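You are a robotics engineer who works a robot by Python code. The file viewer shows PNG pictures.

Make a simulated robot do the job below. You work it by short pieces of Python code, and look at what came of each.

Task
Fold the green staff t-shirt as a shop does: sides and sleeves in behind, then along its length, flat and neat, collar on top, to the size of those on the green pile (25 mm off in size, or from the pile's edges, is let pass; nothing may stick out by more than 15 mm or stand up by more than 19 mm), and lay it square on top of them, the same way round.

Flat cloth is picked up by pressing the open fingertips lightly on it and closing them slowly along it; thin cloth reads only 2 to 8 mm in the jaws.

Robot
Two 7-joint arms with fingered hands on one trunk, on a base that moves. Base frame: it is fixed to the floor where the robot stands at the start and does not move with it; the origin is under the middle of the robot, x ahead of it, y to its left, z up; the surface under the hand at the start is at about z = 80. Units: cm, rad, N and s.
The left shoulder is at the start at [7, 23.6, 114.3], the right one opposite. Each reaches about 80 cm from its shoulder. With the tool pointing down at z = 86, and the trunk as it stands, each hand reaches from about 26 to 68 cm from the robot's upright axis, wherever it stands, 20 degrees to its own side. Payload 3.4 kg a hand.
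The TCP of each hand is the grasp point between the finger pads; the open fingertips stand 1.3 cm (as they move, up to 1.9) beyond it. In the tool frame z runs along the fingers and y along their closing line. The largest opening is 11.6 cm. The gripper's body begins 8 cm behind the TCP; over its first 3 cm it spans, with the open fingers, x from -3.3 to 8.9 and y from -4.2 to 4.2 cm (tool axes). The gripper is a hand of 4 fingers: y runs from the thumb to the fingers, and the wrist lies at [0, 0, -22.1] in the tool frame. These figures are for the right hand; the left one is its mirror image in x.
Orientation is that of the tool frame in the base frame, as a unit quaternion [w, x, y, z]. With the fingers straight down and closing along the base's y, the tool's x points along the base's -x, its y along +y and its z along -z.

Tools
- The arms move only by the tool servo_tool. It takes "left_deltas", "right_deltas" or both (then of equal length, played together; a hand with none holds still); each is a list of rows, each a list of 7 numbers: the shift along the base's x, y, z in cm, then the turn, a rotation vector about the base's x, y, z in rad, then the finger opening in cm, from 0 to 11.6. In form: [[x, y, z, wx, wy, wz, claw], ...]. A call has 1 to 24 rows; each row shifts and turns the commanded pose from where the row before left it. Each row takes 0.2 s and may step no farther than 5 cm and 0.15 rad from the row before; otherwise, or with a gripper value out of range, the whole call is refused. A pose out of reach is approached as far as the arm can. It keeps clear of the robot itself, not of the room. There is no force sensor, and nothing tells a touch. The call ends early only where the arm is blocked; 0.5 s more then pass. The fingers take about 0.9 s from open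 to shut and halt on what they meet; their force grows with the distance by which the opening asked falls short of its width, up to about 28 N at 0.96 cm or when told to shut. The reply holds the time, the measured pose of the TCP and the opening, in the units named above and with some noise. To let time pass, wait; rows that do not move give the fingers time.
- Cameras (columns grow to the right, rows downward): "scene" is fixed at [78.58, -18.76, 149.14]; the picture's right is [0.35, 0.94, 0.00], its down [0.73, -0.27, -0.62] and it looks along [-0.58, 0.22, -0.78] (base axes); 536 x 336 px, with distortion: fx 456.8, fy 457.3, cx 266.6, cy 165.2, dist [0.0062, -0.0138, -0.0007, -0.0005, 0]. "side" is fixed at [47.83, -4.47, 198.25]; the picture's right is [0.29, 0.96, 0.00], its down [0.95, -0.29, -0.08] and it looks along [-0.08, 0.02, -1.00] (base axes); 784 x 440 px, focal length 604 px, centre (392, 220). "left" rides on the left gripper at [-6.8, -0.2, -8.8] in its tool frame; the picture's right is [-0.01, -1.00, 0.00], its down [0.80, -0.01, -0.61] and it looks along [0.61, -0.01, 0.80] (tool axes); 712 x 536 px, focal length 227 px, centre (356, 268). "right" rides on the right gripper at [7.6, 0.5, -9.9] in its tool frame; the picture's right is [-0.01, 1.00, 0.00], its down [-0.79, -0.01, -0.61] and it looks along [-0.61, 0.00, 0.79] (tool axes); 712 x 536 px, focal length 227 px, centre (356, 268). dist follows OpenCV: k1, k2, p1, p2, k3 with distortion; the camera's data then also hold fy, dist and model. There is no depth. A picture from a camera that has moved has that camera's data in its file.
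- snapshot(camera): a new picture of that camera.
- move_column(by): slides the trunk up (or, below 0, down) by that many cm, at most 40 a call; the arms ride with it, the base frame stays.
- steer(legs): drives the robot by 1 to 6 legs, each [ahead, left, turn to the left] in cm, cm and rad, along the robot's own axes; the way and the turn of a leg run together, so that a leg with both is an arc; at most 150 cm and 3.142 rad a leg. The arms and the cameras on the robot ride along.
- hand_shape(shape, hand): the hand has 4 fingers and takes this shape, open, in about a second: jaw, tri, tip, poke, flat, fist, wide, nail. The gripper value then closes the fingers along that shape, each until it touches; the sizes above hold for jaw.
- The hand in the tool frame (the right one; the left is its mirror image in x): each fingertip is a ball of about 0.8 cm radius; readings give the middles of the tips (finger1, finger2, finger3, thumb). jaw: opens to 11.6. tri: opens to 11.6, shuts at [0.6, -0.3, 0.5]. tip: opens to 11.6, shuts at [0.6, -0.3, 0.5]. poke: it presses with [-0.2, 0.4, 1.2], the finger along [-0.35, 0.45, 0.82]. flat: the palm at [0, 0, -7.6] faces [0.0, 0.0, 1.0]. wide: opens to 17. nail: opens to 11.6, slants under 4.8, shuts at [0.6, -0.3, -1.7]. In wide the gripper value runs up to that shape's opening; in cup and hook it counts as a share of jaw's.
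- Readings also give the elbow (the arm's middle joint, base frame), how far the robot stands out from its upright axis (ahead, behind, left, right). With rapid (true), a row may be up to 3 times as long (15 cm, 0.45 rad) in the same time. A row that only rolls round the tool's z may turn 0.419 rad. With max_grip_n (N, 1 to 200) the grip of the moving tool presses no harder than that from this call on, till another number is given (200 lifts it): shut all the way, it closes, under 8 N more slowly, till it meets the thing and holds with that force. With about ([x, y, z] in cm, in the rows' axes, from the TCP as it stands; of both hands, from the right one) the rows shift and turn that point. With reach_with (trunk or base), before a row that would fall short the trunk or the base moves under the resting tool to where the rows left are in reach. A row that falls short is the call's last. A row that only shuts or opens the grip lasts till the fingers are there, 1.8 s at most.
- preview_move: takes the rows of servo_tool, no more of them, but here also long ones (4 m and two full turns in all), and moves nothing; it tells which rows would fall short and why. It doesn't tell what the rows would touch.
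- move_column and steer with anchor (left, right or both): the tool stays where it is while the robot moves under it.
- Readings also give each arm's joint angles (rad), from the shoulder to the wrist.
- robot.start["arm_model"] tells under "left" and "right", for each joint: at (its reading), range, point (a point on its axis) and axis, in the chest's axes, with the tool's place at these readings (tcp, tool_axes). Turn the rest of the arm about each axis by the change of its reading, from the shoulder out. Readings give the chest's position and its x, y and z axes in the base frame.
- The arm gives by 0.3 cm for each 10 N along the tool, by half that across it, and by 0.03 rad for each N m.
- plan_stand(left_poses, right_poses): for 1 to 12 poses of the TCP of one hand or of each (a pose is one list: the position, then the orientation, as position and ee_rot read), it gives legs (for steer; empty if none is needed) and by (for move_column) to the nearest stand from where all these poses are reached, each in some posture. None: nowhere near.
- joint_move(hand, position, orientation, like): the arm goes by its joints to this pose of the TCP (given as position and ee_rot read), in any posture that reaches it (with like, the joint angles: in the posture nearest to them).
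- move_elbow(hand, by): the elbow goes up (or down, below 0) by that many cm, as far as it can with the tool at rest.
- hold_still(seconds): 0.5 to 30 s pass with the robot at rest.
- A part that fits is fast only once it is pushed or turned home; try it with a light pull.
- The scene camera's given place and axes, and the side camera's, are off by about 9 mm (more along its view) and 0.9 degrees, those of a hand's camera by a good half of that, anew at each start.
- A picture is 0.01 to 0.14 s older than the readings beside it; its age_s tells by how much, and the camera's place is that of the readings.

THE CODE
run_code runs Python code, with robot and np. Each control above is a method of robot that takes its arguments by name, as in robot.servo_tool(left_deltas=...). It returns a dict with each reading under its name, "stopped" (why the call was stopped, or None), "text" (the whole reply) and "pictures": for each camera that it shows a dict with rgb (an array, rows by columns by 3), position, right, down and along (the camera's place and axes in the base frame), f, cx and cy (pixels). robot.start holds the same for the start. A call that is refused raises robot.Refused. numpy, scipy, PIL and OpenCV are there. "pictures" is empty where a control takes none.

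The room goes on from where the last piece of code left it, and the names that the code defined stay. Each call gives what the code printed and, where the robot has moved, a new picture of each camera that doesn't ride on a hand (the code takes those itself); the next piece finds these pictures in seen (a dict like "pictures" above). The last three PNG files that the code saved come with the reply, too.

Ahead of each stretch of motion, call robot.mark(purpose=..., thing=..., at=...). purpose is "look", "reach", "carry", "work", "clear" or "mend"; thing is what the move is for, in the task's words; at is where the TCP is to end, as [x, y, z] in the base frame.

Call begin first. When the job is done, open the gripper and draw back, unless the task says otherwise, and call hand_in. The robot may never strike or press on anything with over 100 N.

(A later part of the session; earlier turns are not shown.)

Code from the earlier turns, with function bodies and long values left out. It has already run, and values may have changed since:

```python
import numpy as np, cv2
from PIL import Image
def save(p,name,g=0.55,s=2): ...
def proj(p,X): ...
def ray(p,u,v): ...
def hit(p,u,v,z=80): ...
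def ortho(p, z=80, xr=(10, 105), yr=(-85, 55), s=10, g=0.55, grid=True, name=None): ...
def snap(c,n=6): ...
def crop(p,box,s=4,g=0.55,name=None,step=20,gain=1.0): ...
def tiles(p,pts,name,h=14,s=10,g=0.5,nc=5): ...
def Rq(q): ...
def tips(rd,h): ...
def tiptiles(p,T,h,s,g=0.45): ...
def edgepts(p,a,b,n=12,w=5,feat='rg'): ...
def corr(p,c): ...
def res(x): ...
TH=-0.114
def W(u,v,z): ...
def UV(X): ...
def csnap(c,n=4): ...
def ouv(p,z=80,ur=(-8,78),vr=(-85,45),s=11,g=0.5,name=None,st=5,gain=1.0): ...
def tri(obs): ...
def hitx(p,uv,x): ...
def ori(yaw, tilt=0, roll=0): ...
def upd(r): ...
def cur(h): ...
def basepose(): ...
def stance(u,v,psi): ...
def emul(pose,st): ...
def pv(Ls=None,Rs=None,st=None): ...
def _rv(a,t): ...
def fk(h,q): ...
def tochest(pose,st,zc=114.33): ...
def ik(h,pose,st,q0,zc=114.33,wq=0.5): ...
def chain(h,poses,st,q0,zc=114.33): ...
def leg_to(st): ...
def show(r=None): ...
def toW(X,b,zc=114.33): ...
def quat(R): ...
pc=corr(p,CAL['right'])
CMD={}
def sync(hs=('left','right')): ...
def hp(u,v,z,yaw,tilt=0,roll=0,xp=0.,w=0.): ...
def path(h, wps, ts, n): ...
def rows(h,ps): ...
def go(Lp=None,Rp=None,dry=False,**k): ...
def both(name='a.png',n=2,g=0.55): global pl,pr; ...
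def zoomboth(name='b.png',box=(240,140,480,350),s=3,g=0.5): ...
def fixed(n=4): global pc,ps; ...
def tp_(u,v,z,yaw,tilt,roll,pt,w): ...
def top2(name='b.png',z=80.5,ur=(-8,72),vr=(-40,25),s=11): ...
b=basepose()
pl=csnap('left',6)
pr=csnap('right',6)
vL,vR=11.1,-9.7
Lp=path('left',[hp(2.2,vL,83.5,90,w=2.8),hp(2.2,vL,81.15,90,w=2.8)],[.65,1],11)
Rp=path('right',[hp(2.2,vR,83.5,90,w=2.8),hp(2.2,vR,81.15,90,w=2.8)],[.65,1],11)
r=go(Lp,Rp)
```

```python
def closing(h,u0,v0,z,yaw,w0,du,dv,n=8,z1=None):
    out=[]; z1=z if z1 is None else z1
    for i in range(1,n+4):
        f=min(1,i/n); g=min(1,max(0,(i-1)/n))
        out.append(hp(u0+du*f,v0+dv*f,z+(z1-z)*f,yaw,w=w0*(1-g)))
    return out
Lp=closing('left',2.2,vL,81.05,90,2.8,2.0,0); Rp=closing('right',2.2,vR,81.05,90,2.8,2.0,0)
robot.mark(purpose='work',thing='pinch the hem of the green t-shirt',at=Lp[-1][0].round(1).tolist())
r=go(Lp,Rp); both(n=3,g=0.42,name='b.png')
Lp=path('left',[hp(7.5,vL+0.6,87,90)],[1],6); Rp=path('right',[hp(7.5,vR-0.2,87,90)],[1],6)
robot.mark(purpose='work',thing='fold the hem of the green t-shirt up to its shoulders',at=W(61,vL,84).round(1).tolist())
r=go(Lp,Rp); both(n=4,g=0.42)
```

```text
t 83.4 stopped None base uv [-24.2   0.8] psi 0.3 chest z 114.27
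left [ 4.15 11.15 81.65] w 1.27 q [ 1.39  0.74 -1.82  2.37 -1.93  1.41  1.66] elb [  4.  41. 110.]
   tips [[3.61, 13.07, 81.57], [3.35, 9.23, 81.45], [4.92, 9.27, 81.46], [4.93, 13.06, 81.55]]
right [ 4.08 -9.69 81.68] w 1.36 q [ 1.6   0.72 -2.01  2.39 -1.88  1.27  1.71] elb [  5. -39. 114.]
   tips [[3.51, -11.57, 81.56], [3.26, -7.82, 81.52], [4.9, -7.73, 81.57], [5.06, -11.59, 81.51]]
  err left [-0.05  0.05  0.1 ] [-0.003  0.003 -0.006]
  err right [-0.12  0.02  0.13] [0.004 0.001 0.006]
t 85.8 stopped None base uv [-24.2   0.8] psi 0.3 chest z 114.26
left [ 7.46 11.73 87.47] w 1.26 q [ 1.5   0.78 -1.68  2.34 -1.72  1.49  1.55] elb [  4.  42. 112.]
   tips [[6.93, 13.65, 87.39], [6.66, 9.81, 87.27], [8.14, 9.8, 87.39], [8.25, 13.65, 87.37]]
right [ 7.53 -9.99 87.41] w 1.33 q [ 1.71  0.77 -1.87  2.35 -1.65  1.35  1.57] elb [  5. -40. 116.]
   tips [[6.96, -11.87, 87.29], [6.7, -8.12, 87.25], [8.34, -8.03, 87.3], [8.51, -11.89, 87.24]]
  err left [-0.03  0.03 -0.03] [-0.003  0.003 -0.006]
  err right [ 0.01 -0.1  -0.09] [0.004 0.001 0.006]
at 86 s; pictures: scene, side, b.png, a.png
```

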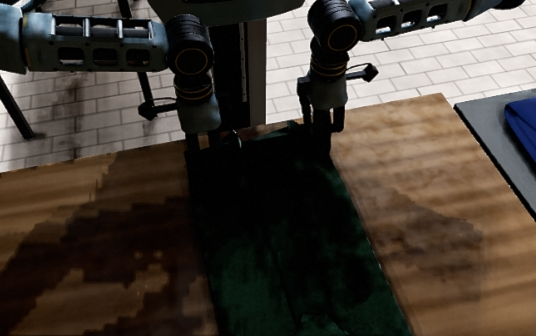

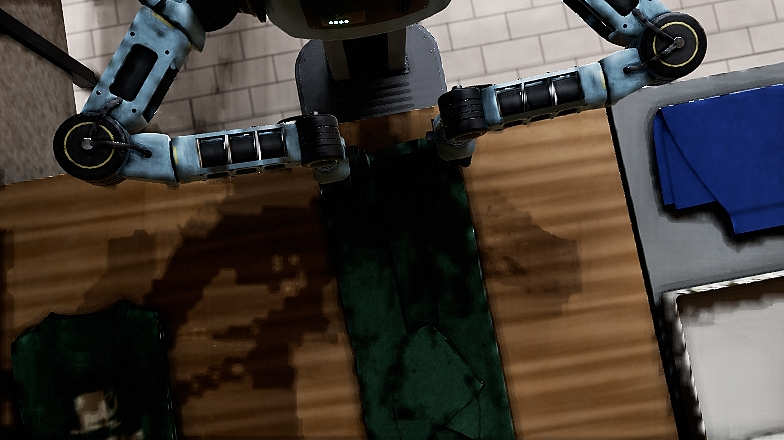

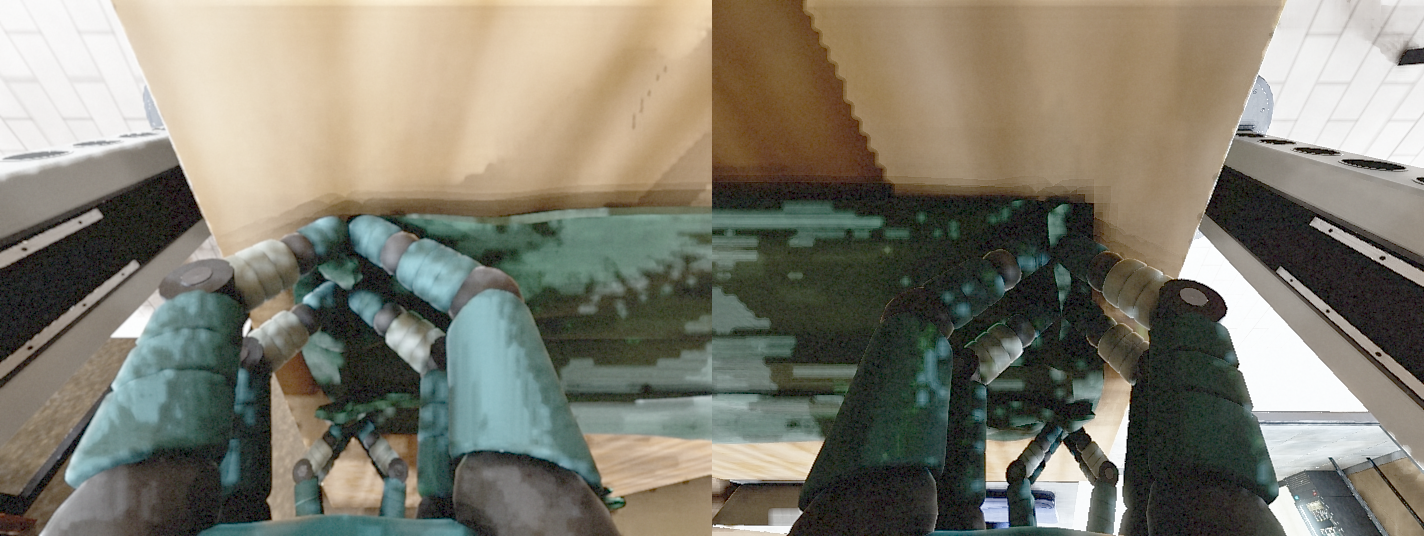

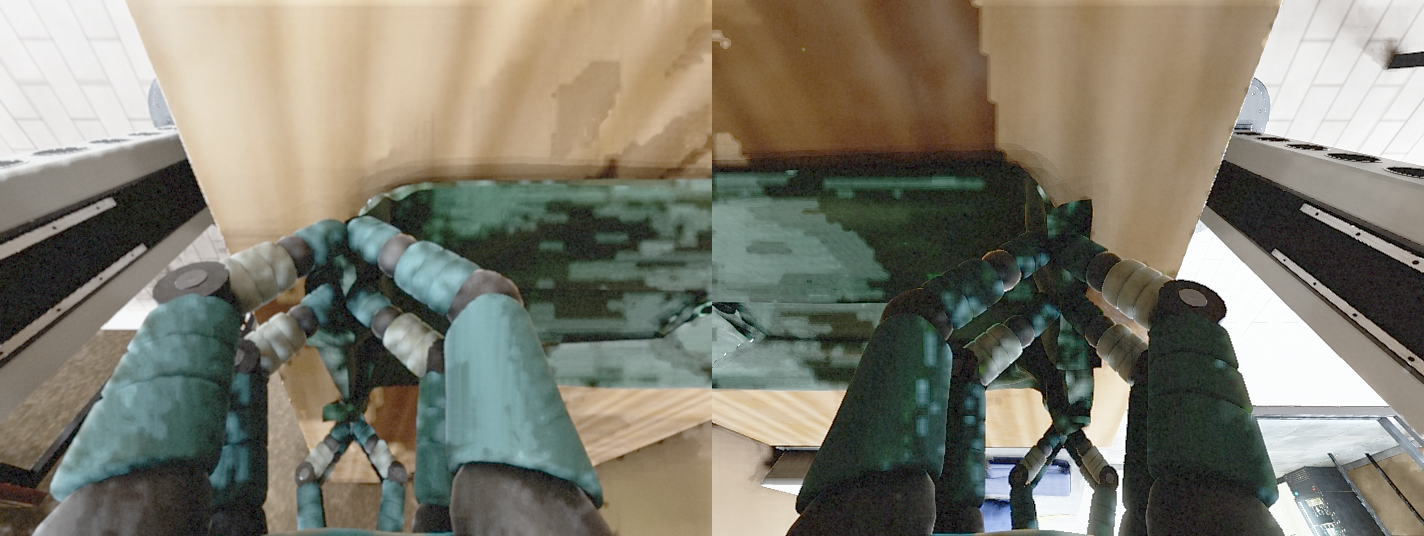

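```python
show()
pl=csnap('left',3); pr=csnap('right',3); fixed(3)
Image.fromarray(np.hstack([crop(pl,(230,150,470,450),3,0.4),crop(pr,(230,150,470,450),3,0.36)])).save('a.png')
top2('b.png',vr=(-25,25),s=12)
crop(pc,(160,80,380,230),5,0.35,'c.png')
st2=stance(-6.5,0.7,0)
A=[hp(26,11.7,105,90,0,-10)];B=[hp(26,-9.9,105,90,0,-10)]
print(pv(A,B))
for rl in (-15,-22):
    A=[hp(43.5,11.7,102,90,0,-10),hp(61.5,11.7,83.5,90,0,rl)];B=[hp(43.5,-9.9,102,90,0,-10),hp(61.5,-9.9,83.5,90,0,rl)]
    print(rl,pv(A,B,st2))
print(ori(90,0,-15).apply([0,0,1]))
```

```text
t 85.8 stopped None base uv [-24.2   0.8] psi 0.3 chest z 114.26
left [ 7.46 11.73 87.47] w 1.26 q [ 1.5   0.78 -1.68  2.34 -1.72  1.49  1.55] elb [  4.  42. 112.]
   tips [[6.93, 13.65, 87.39], [6.66, 9.81, 87.27], [8.14, 9.8, 87.39], [8.25, 13.65, 87.37]]
right [ 7.53 -9.99 87.41] w 1.33 q [ 1.71  0.77 -1.87  2.35 -1.65  1.35  1.57] elb [  5. -40. 116.]
   tips [[6.96, -11.87, 87.29], [6.7, -8.12, 87.25], [8.34, -8.03, 87.3], [8.51, -11.89, 87.24]]
every row is in reach
-15 every row is in reach
-22 every row is in reach
[ 0.25713906 -0.0294415  -0.96592583]
at 86 s; pictures: scene, side, a.png, b.png, c.png
```

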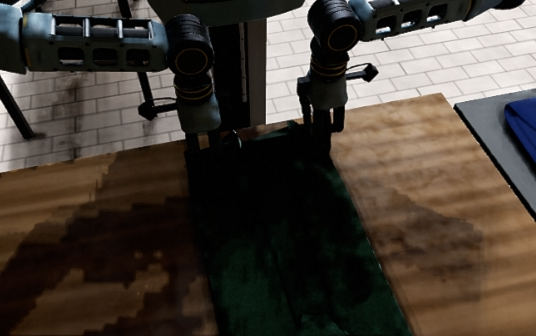

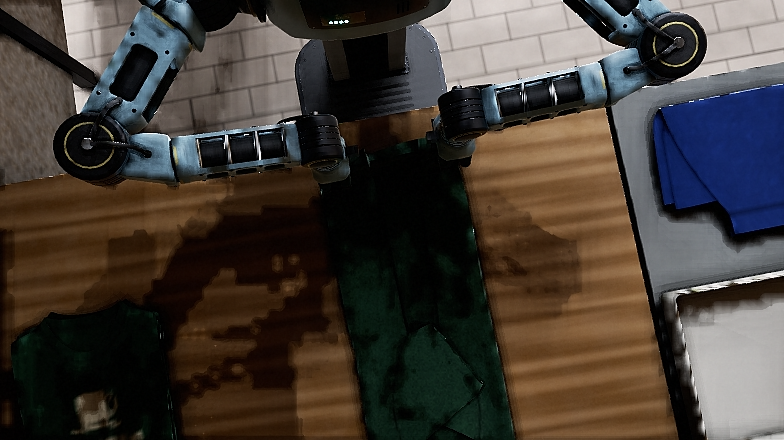

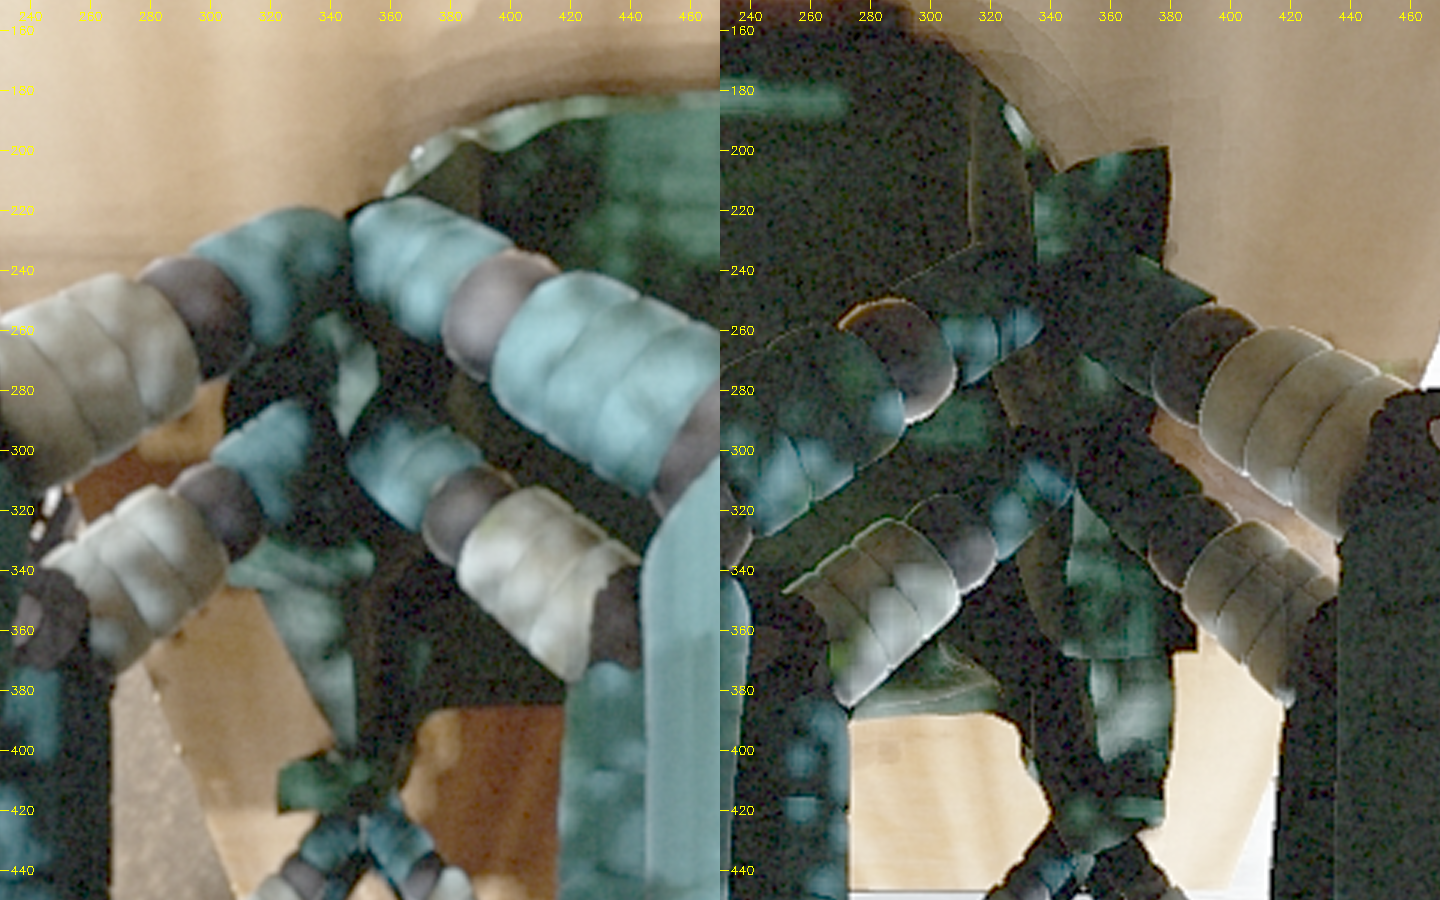

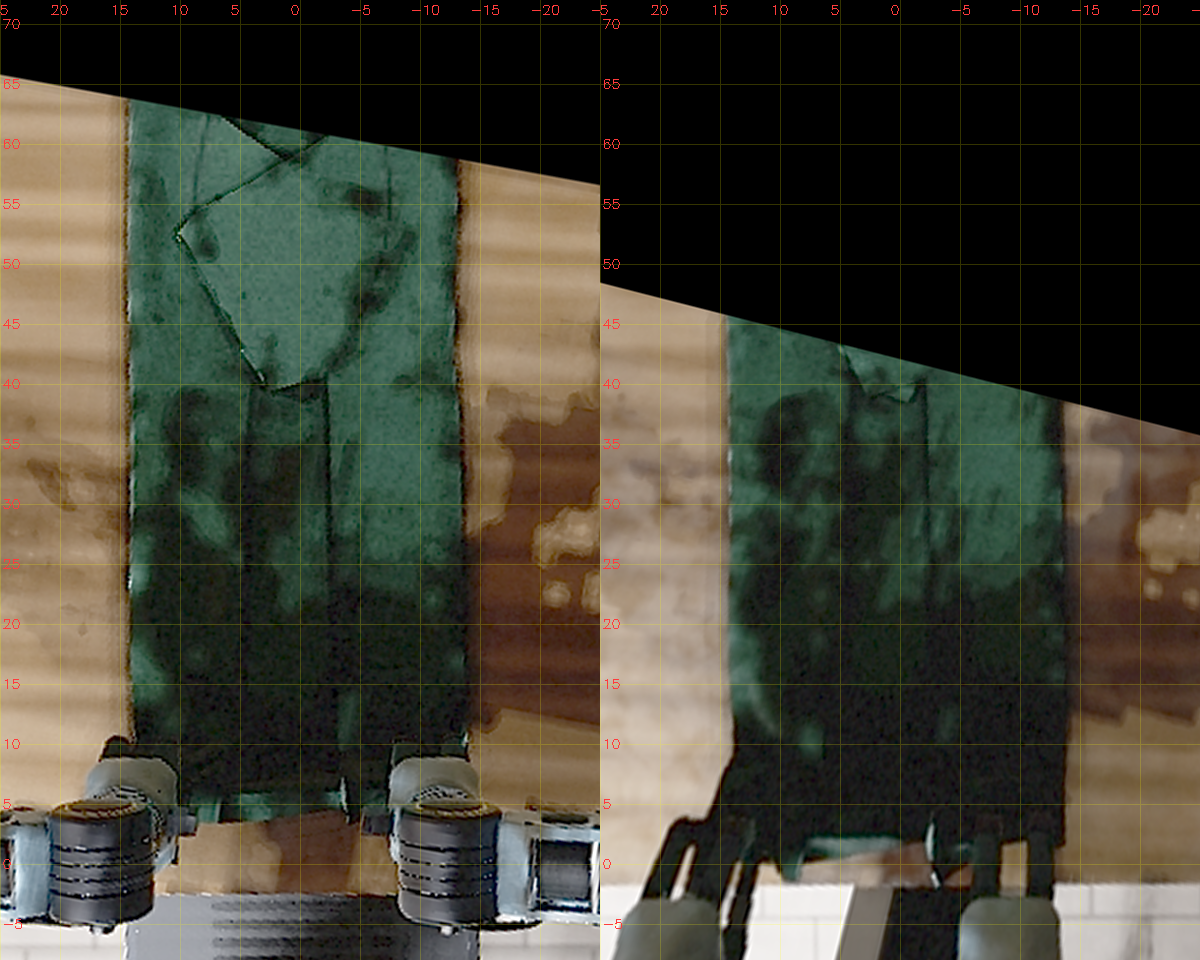

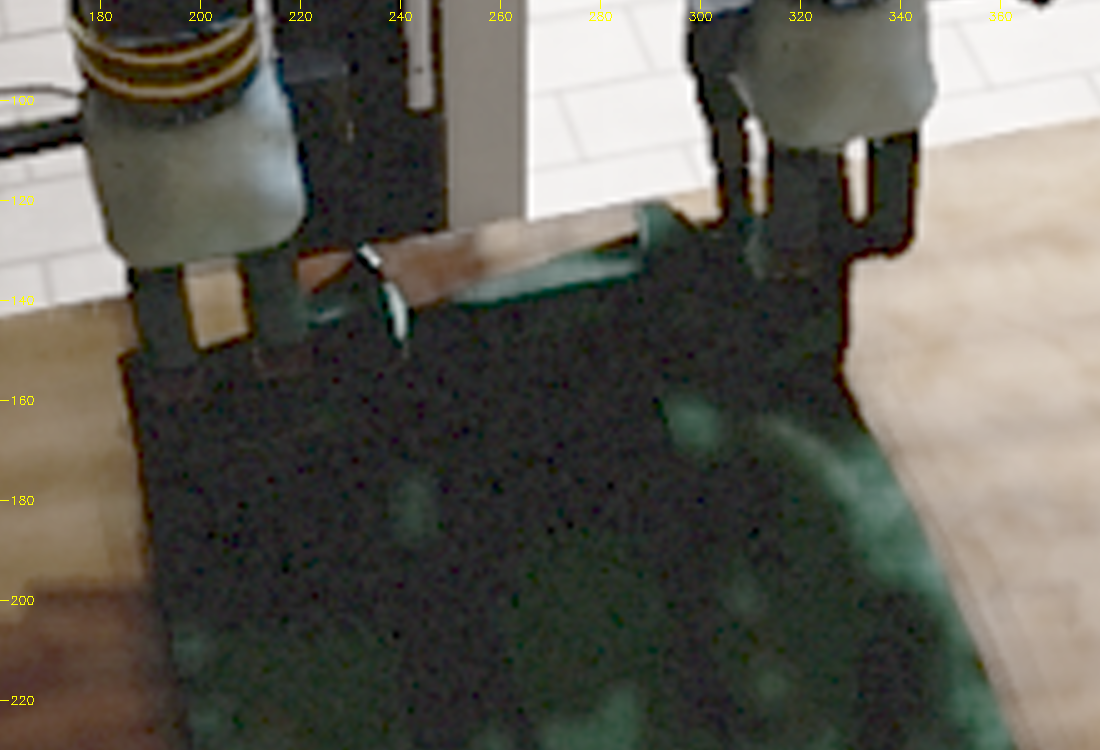

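```python
vL2,vR2=vL+0.5,vR-0.3
Lp=path('left',[hp(22,vL2,101.5,90,0,-3)],[1],10); Rp=path('right',[hp(22,vR2,101.5,90,0,-3)],[1],10)
robot.mark(purpose='work',thing='fold the hem of the green t-shirt up to its shoulders',at=W(61,vL2,84).round(1).tolist())
r=go(Lp,Rp)
if r and not r['stopped']:
    b0=basepose(); bu=UV([b0[0],b0[1],0])
    r=upd(robot.steer(legs=[leg_to(stance(-6.6,bu[1],np.degrees(b0[2]-TH)))])); show(); sync()
    for h in CMD: CMD[h]=(CMD[h][0],CMD[h][1],0.)
    both(n=2,g=0.48)
```

```text
t 88.3 stopped None base uv [-24.2   0.8] psi 0.3 chest z 114.25
left [ 22.06  11.64 102.03] w 1.09 q [ 1.73  0.61 -1.45  1.76 -1.45  1.73  1.15] elb [  6.  38. 118.]
   tips [[21.53, 13.56, 101.92], [21.3, 9.72, 101.79], [22.73, 9.8, 101.89], [22.78, 13.53, 101.89]]
right [ 22.   -10.06 101.91] w 1.33 q [ 1.9   0.64 -1.66  1.78 -1.34  1.6   1.14] elb [  6. -36. 122.]
   tips [[21.43, -11.93, 101.77], [21.18, -8.18, 101.7], [22.82, -8.09, 101.83], [22.97, -11.99, 101.69]]
  err left [0.09 0.03 0.03] [-0.001  0.003 -0.009]
  err right [ 0.02 -0.06 -0.09] [0.    0.004 0.006]
t 90.5 stopped None base uv [-6.5  1. ] psi 0.6 chest z 114.24
left [ 39.95  11.69 101.9 ] w 1.03 q [ 1.73  0.61 -1.45  1.76 -1.45  1.73  1.16] elb [ 24.  38. 118.]
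   tips [[39.29, 13.67, 101.68], [39.47, 9.77, 101.71], [40.77, 9.8, 101.63], [40.58, 13.45, 101.82]]
right [ 39.94 -10.06 101.86] w 1.33 q [ 1.9   0.64 -1.66  1.78 -1.34  1.6   1.14] elb [ 23. -36. 122.]
   tips [[39.38, -11.93, 101.72], [39.13, -8.18, 101.65], [40.77, -8.09, 101.78], [40.92, -11.99, 101.64]]
at 91 s; pictures: scene, side, a.png
```

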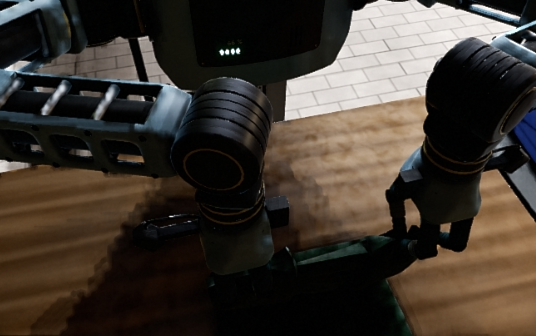

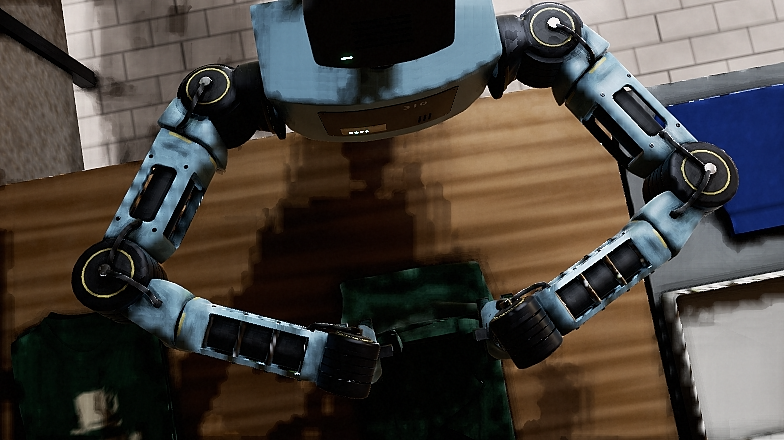

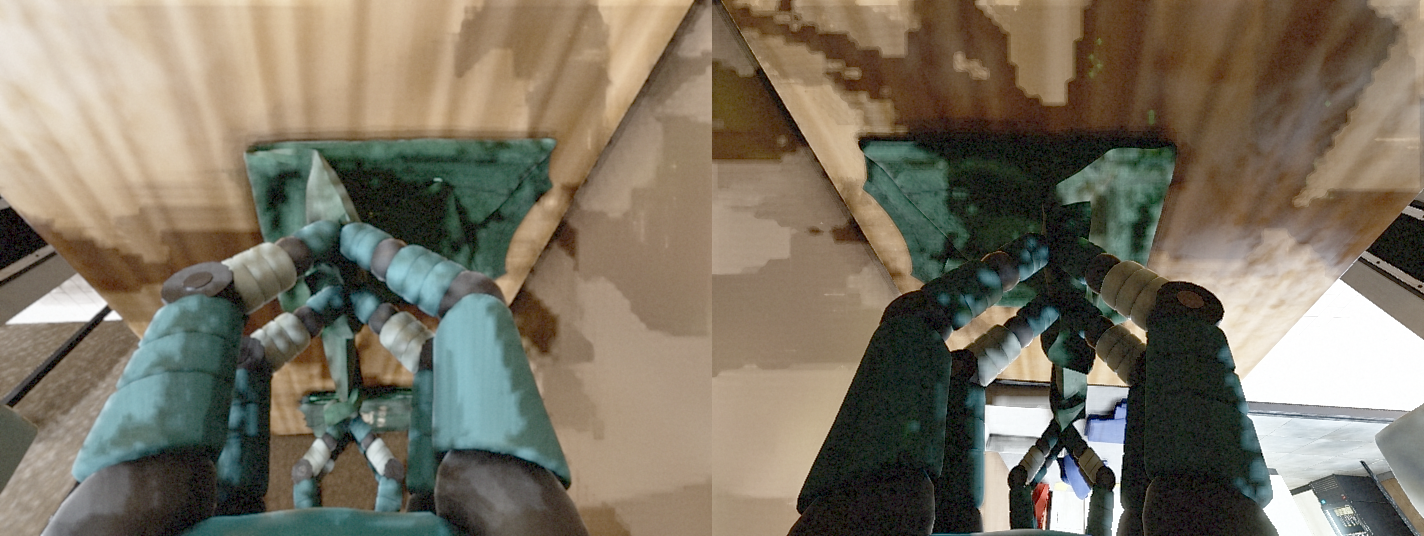

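```python
Lp=path('left',[hp(50,vL2,93,90,0,-9),hp(60,vR2+21.2,84.0,90,0,-15)],[.5,1],14); Rp=path('right',[hp(50,vR2,93,90,0,-9),hp(60,vR2,84.0,90,0,-15)],[.5,1],14)
r=go(Lp,Rp); both(n=3,g=0.48); fixed(3)
top2('c.png',z=81,ur=(20,72),vr=(-22,22),s=16)
Image.fromarray(np.hstack([ouv(pl,81,(25,75),(-20,20),17,g=0.45),ouv(pr,81,(25,75),(-20,20),17,g=0.42)])).save('b.png')
```

```text
t 98.3 stopped None base uv [-6.5  1. ] psi 0.6 chest z 114.25
left [59.75 11.13 84.51] w 1.03 q [ 1.44  0.18 -1.61  0.81 -1.79  1.22  0.67] elb [ 28.  27. 110.]
   tips [[59.14, 13.11, 84.15], [59.33, 9.21, 84.22], [60.62, 9.25, 84.42], [60.32, 12.92, 84.74]]
right [59.68 -9.98 84.52] w 1.3 q [ 1.51  0.21 -1.78  0.86 -1.64  1.16  0.7 ] elb [ 28. -26. 112.]
   tips [[59.14, -11.82, 84.29], [58.94, -8.1, 84.15], [60.52, -8.02, 84.62], [60.87, -11.85, 84.46]]
  err left [-0.13 -0.05  0.03] [ 0.001  0.    -0.   ]
  err right [-0.18  0.04  0.04] [ 0.001  0.003 -0.   ]
at 98 s; pictures: scene, side, a.png, c.png, b.png
```

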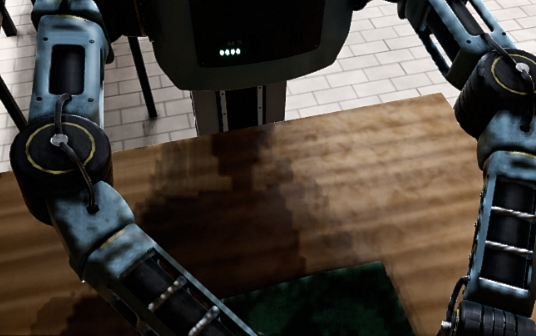

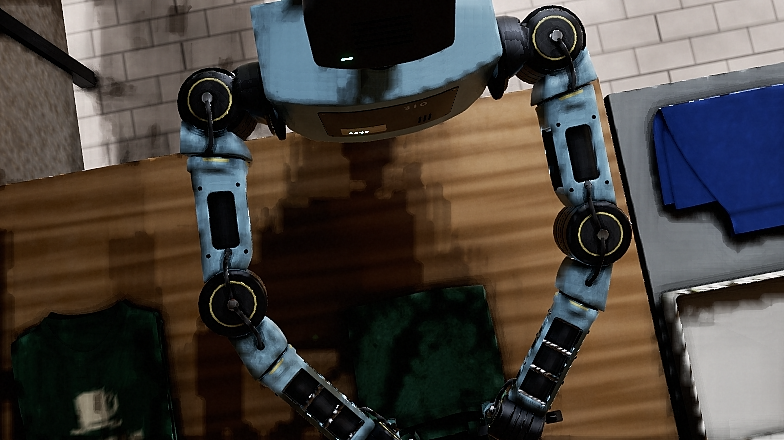

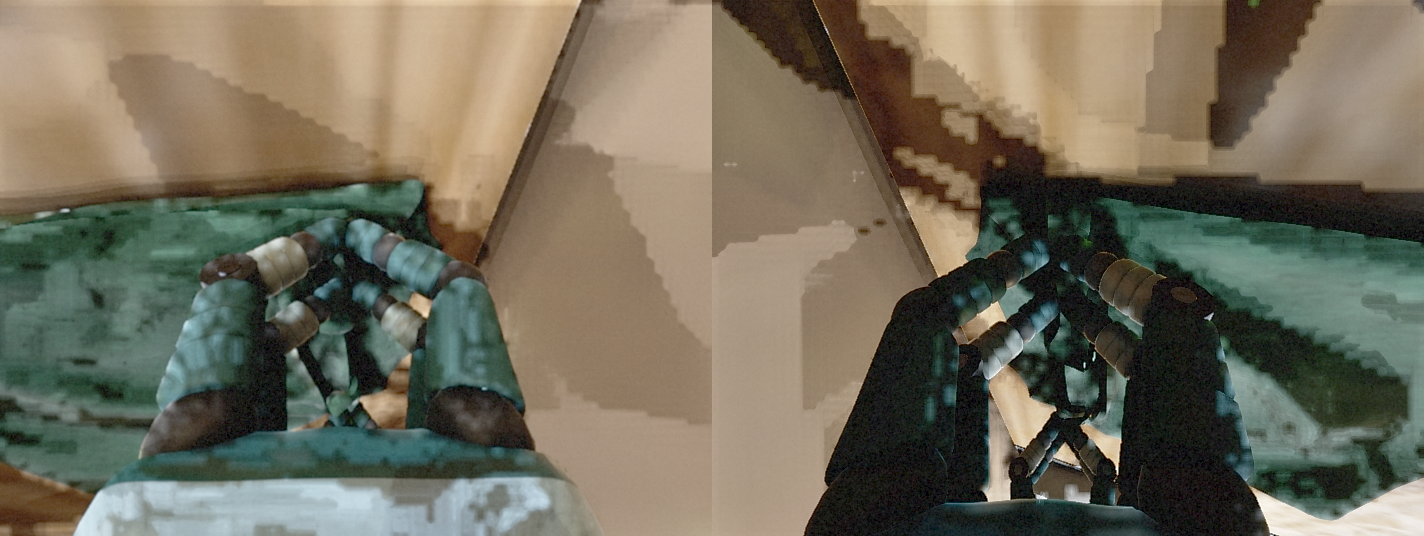

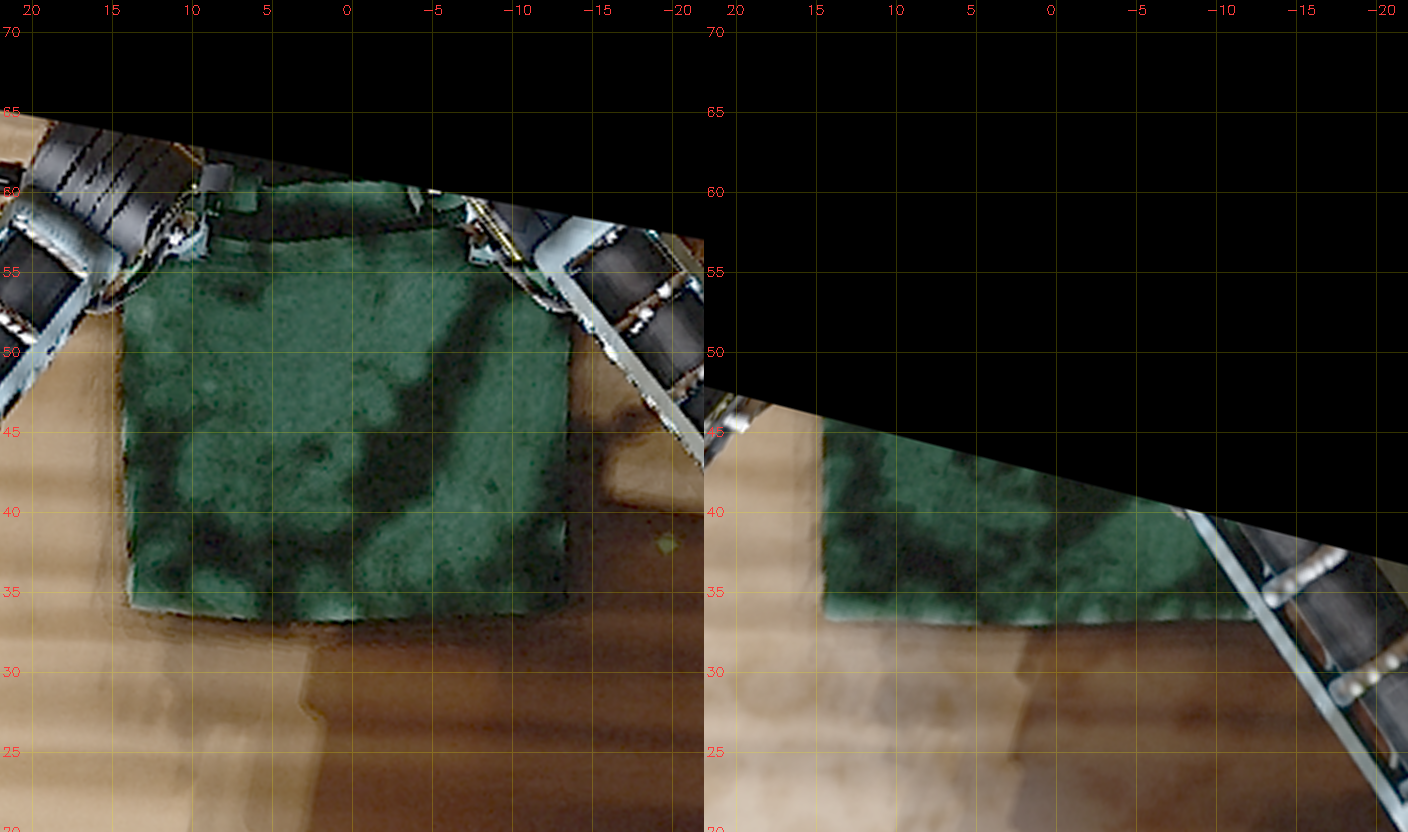

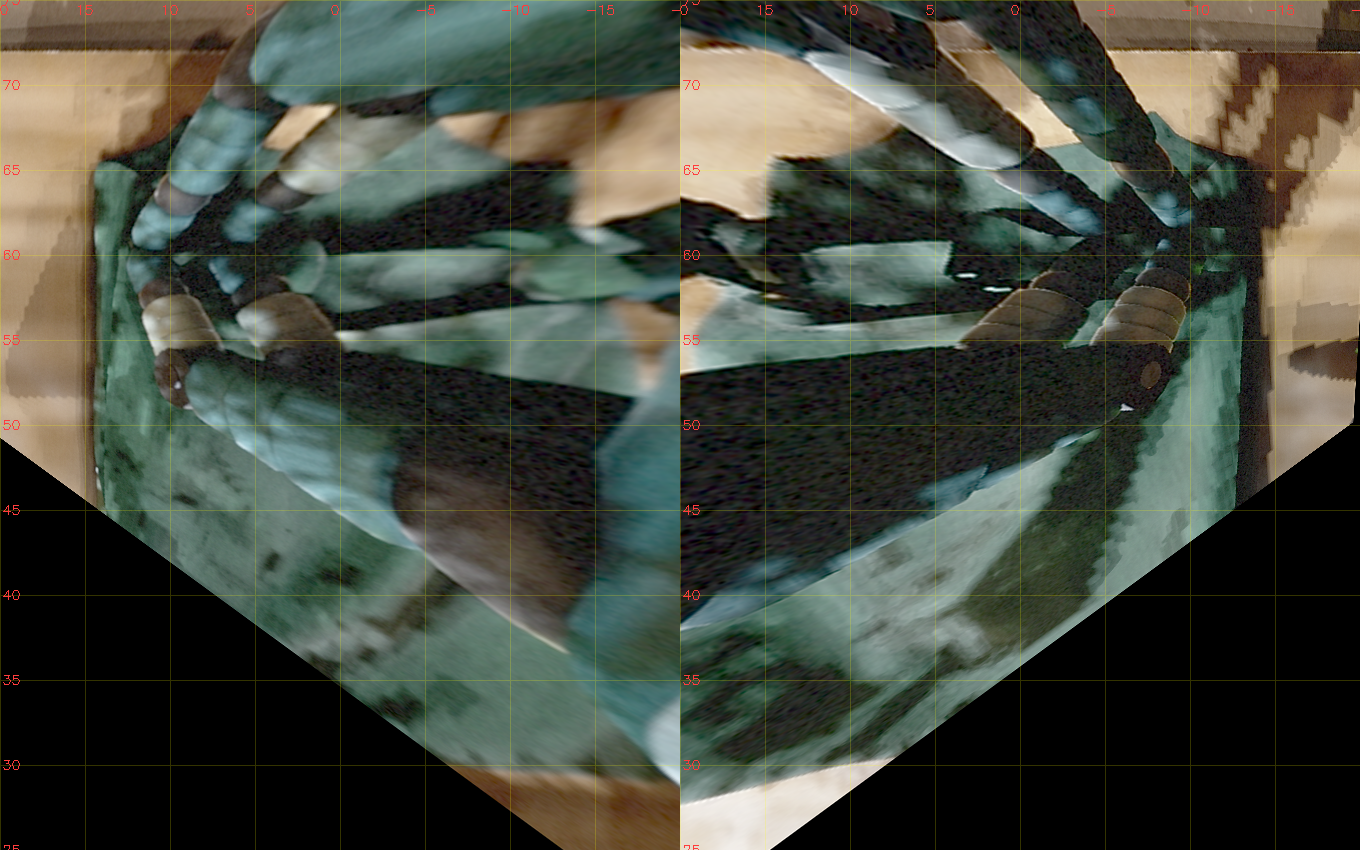

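```python
vl=vR2+21.3
Lp=path('left',[hp(60.3,vl,83.2,90,0,-13,w=0),hp(61.2,vl,83.2,90,0,-14,w=3),hp(61.2,vl,85.5,90,0,-16,w=3.4),hp(57,vl,90,90,0,-10,w=3.8)],[.17,.5,.75,1],12)
Rp=path('right',[hp(60.3,vR2,83.2,90,0,-13,w=0),hp(61.2,vR2,83.2,90,0,-14,w=3),hp(61.2,vR2,85.5,90,0,-16,w=3.4),hp(57,vR2,90,90,0,-10,w=3.8)],[.17,.5,.75,1],12)
robot.mark(purpose='clear',thing='hem of the green t-shirt',at=Lp[-1][0].round(1).tolist())
r=go(Lp,Rp); both(n=4,g=0.48); fixed(3)
top2('c.png',z=81,ur=(20,72),vr=(-22,22),s=16)
Image.fromarray(np.hstack([ouv(pl,81.3,(25,75),(-20,20),17,g=0.45),ouv(pr,81.3,(25,75),(-20,20),17,g=0.42)])).save('b.png')
```

```text
t 102.2 stopped None base uv [-6.5  1. ] psi 0.6 chest z 114.25
left [56.8  11.26 90.52] w 3.76 q [ 1.54  0.26 -1.57  0.98 -1.71  1.41  0.73] elb [ 28.  29. 113.]
   tips [[54.23, 13.15, 89.55], [54.23, 9.45, 89.57], [59.5, 9.48, 90.5], [59.55, 13.15, 90.52]]
right [ 56.76 -10.03  90.57] w 3.78 q [ 1.63  0.3  -1.74  1.03 -1.57  1.34  0.74] elb [ 28. -28. 115.]
   tips [[54.15, -11.99, 89.63], [54.21, -8.13, 89.6], [59.46, -8.15, 90.67], [59.51, -11.93, 90.55]]
  err left [-0.12 -0.03  0.03] [-0.004 -0.001 -0.   ]
  err right [-0.16 -0.02  0.08] [-0.003 -0.005  0.   ]
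at 102 s; pictures: scene, side, a.png, c.png, b.png
```

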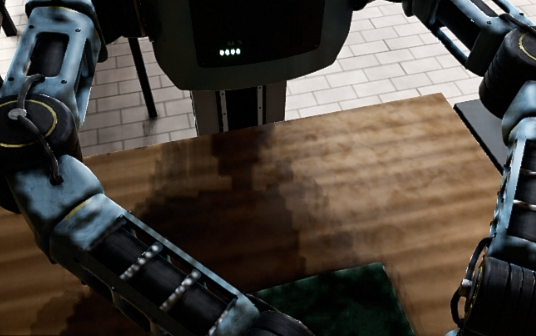

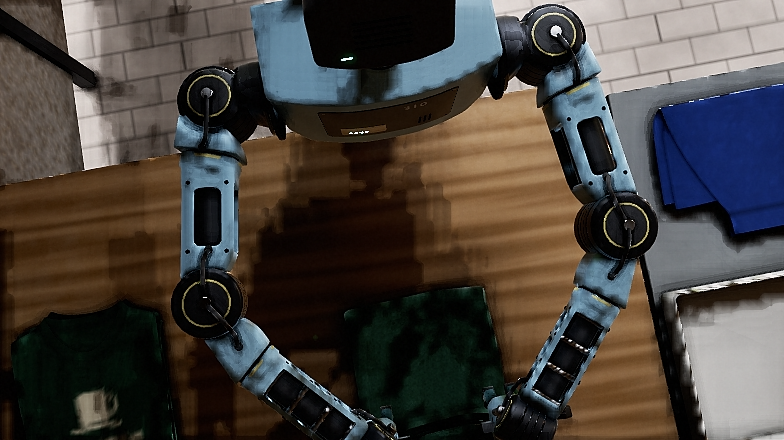

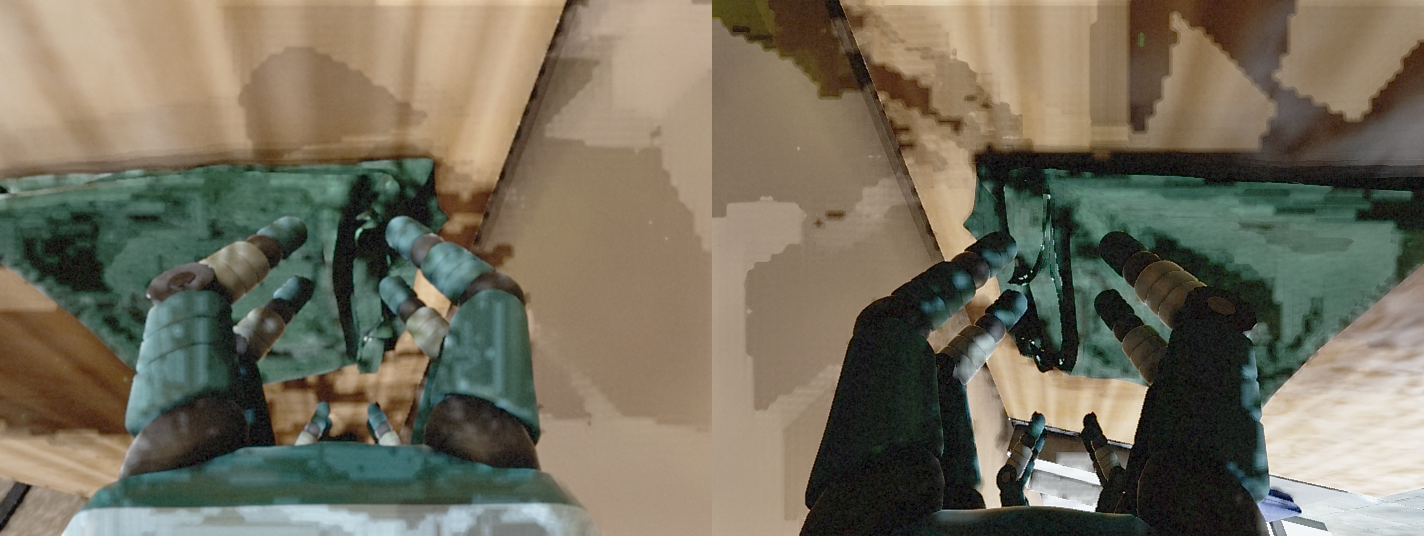

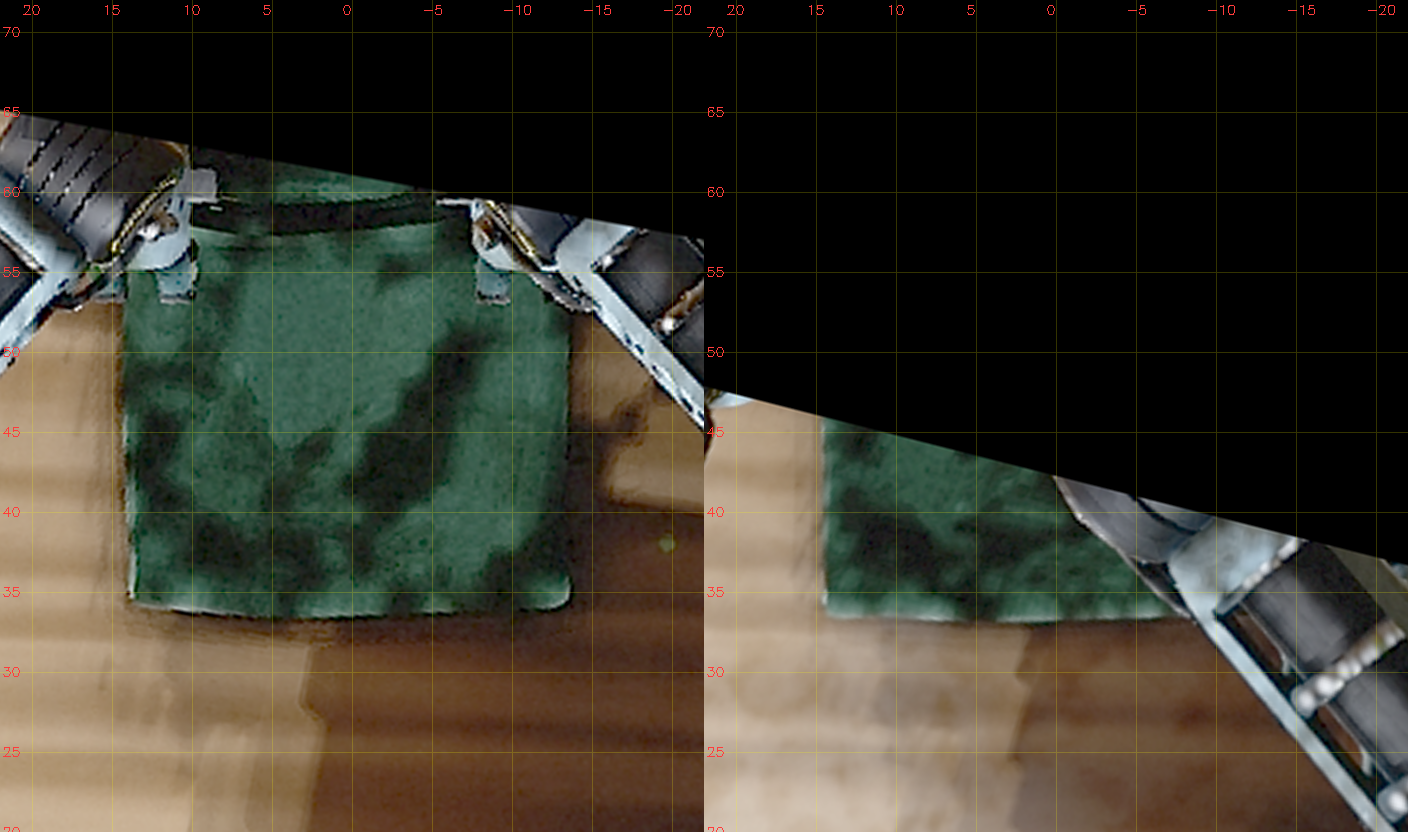

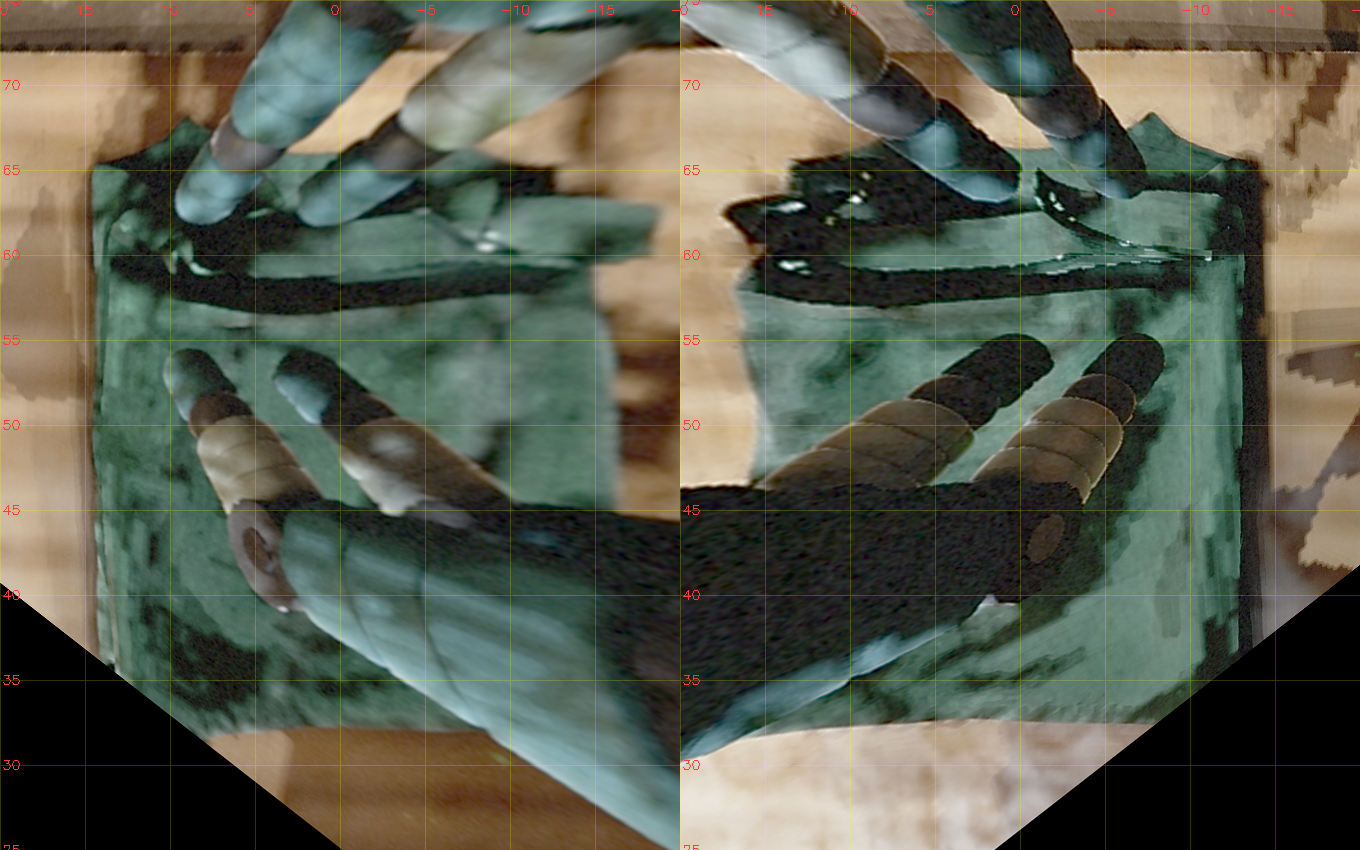

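```python
pl=csnap('left',8); pr=csnap('right',8)
Image.fromarray(np.hstack([crop(pl,(300,140,470,400),4,0.4,step=10),crop(pr,(240,140,410,400),4,0.33,step=10)])).save('a.png')
Image.fromarray(np.vstack([np.hstack([ouv(p,z,(52,72),(-17,17),20,g=g,st=2) for p,g in((pl,.42),(pr,.36))]) for z in (82,83.5)])).save('b.png')
print(UV(pl['position']),UV(pr['position']))
```

```text
[55.44955287 18.75825638 99.78179693] [ 54.89369029 -17.59205496  98.80579442]
at 102 s; pictures: a.png, b.png
```

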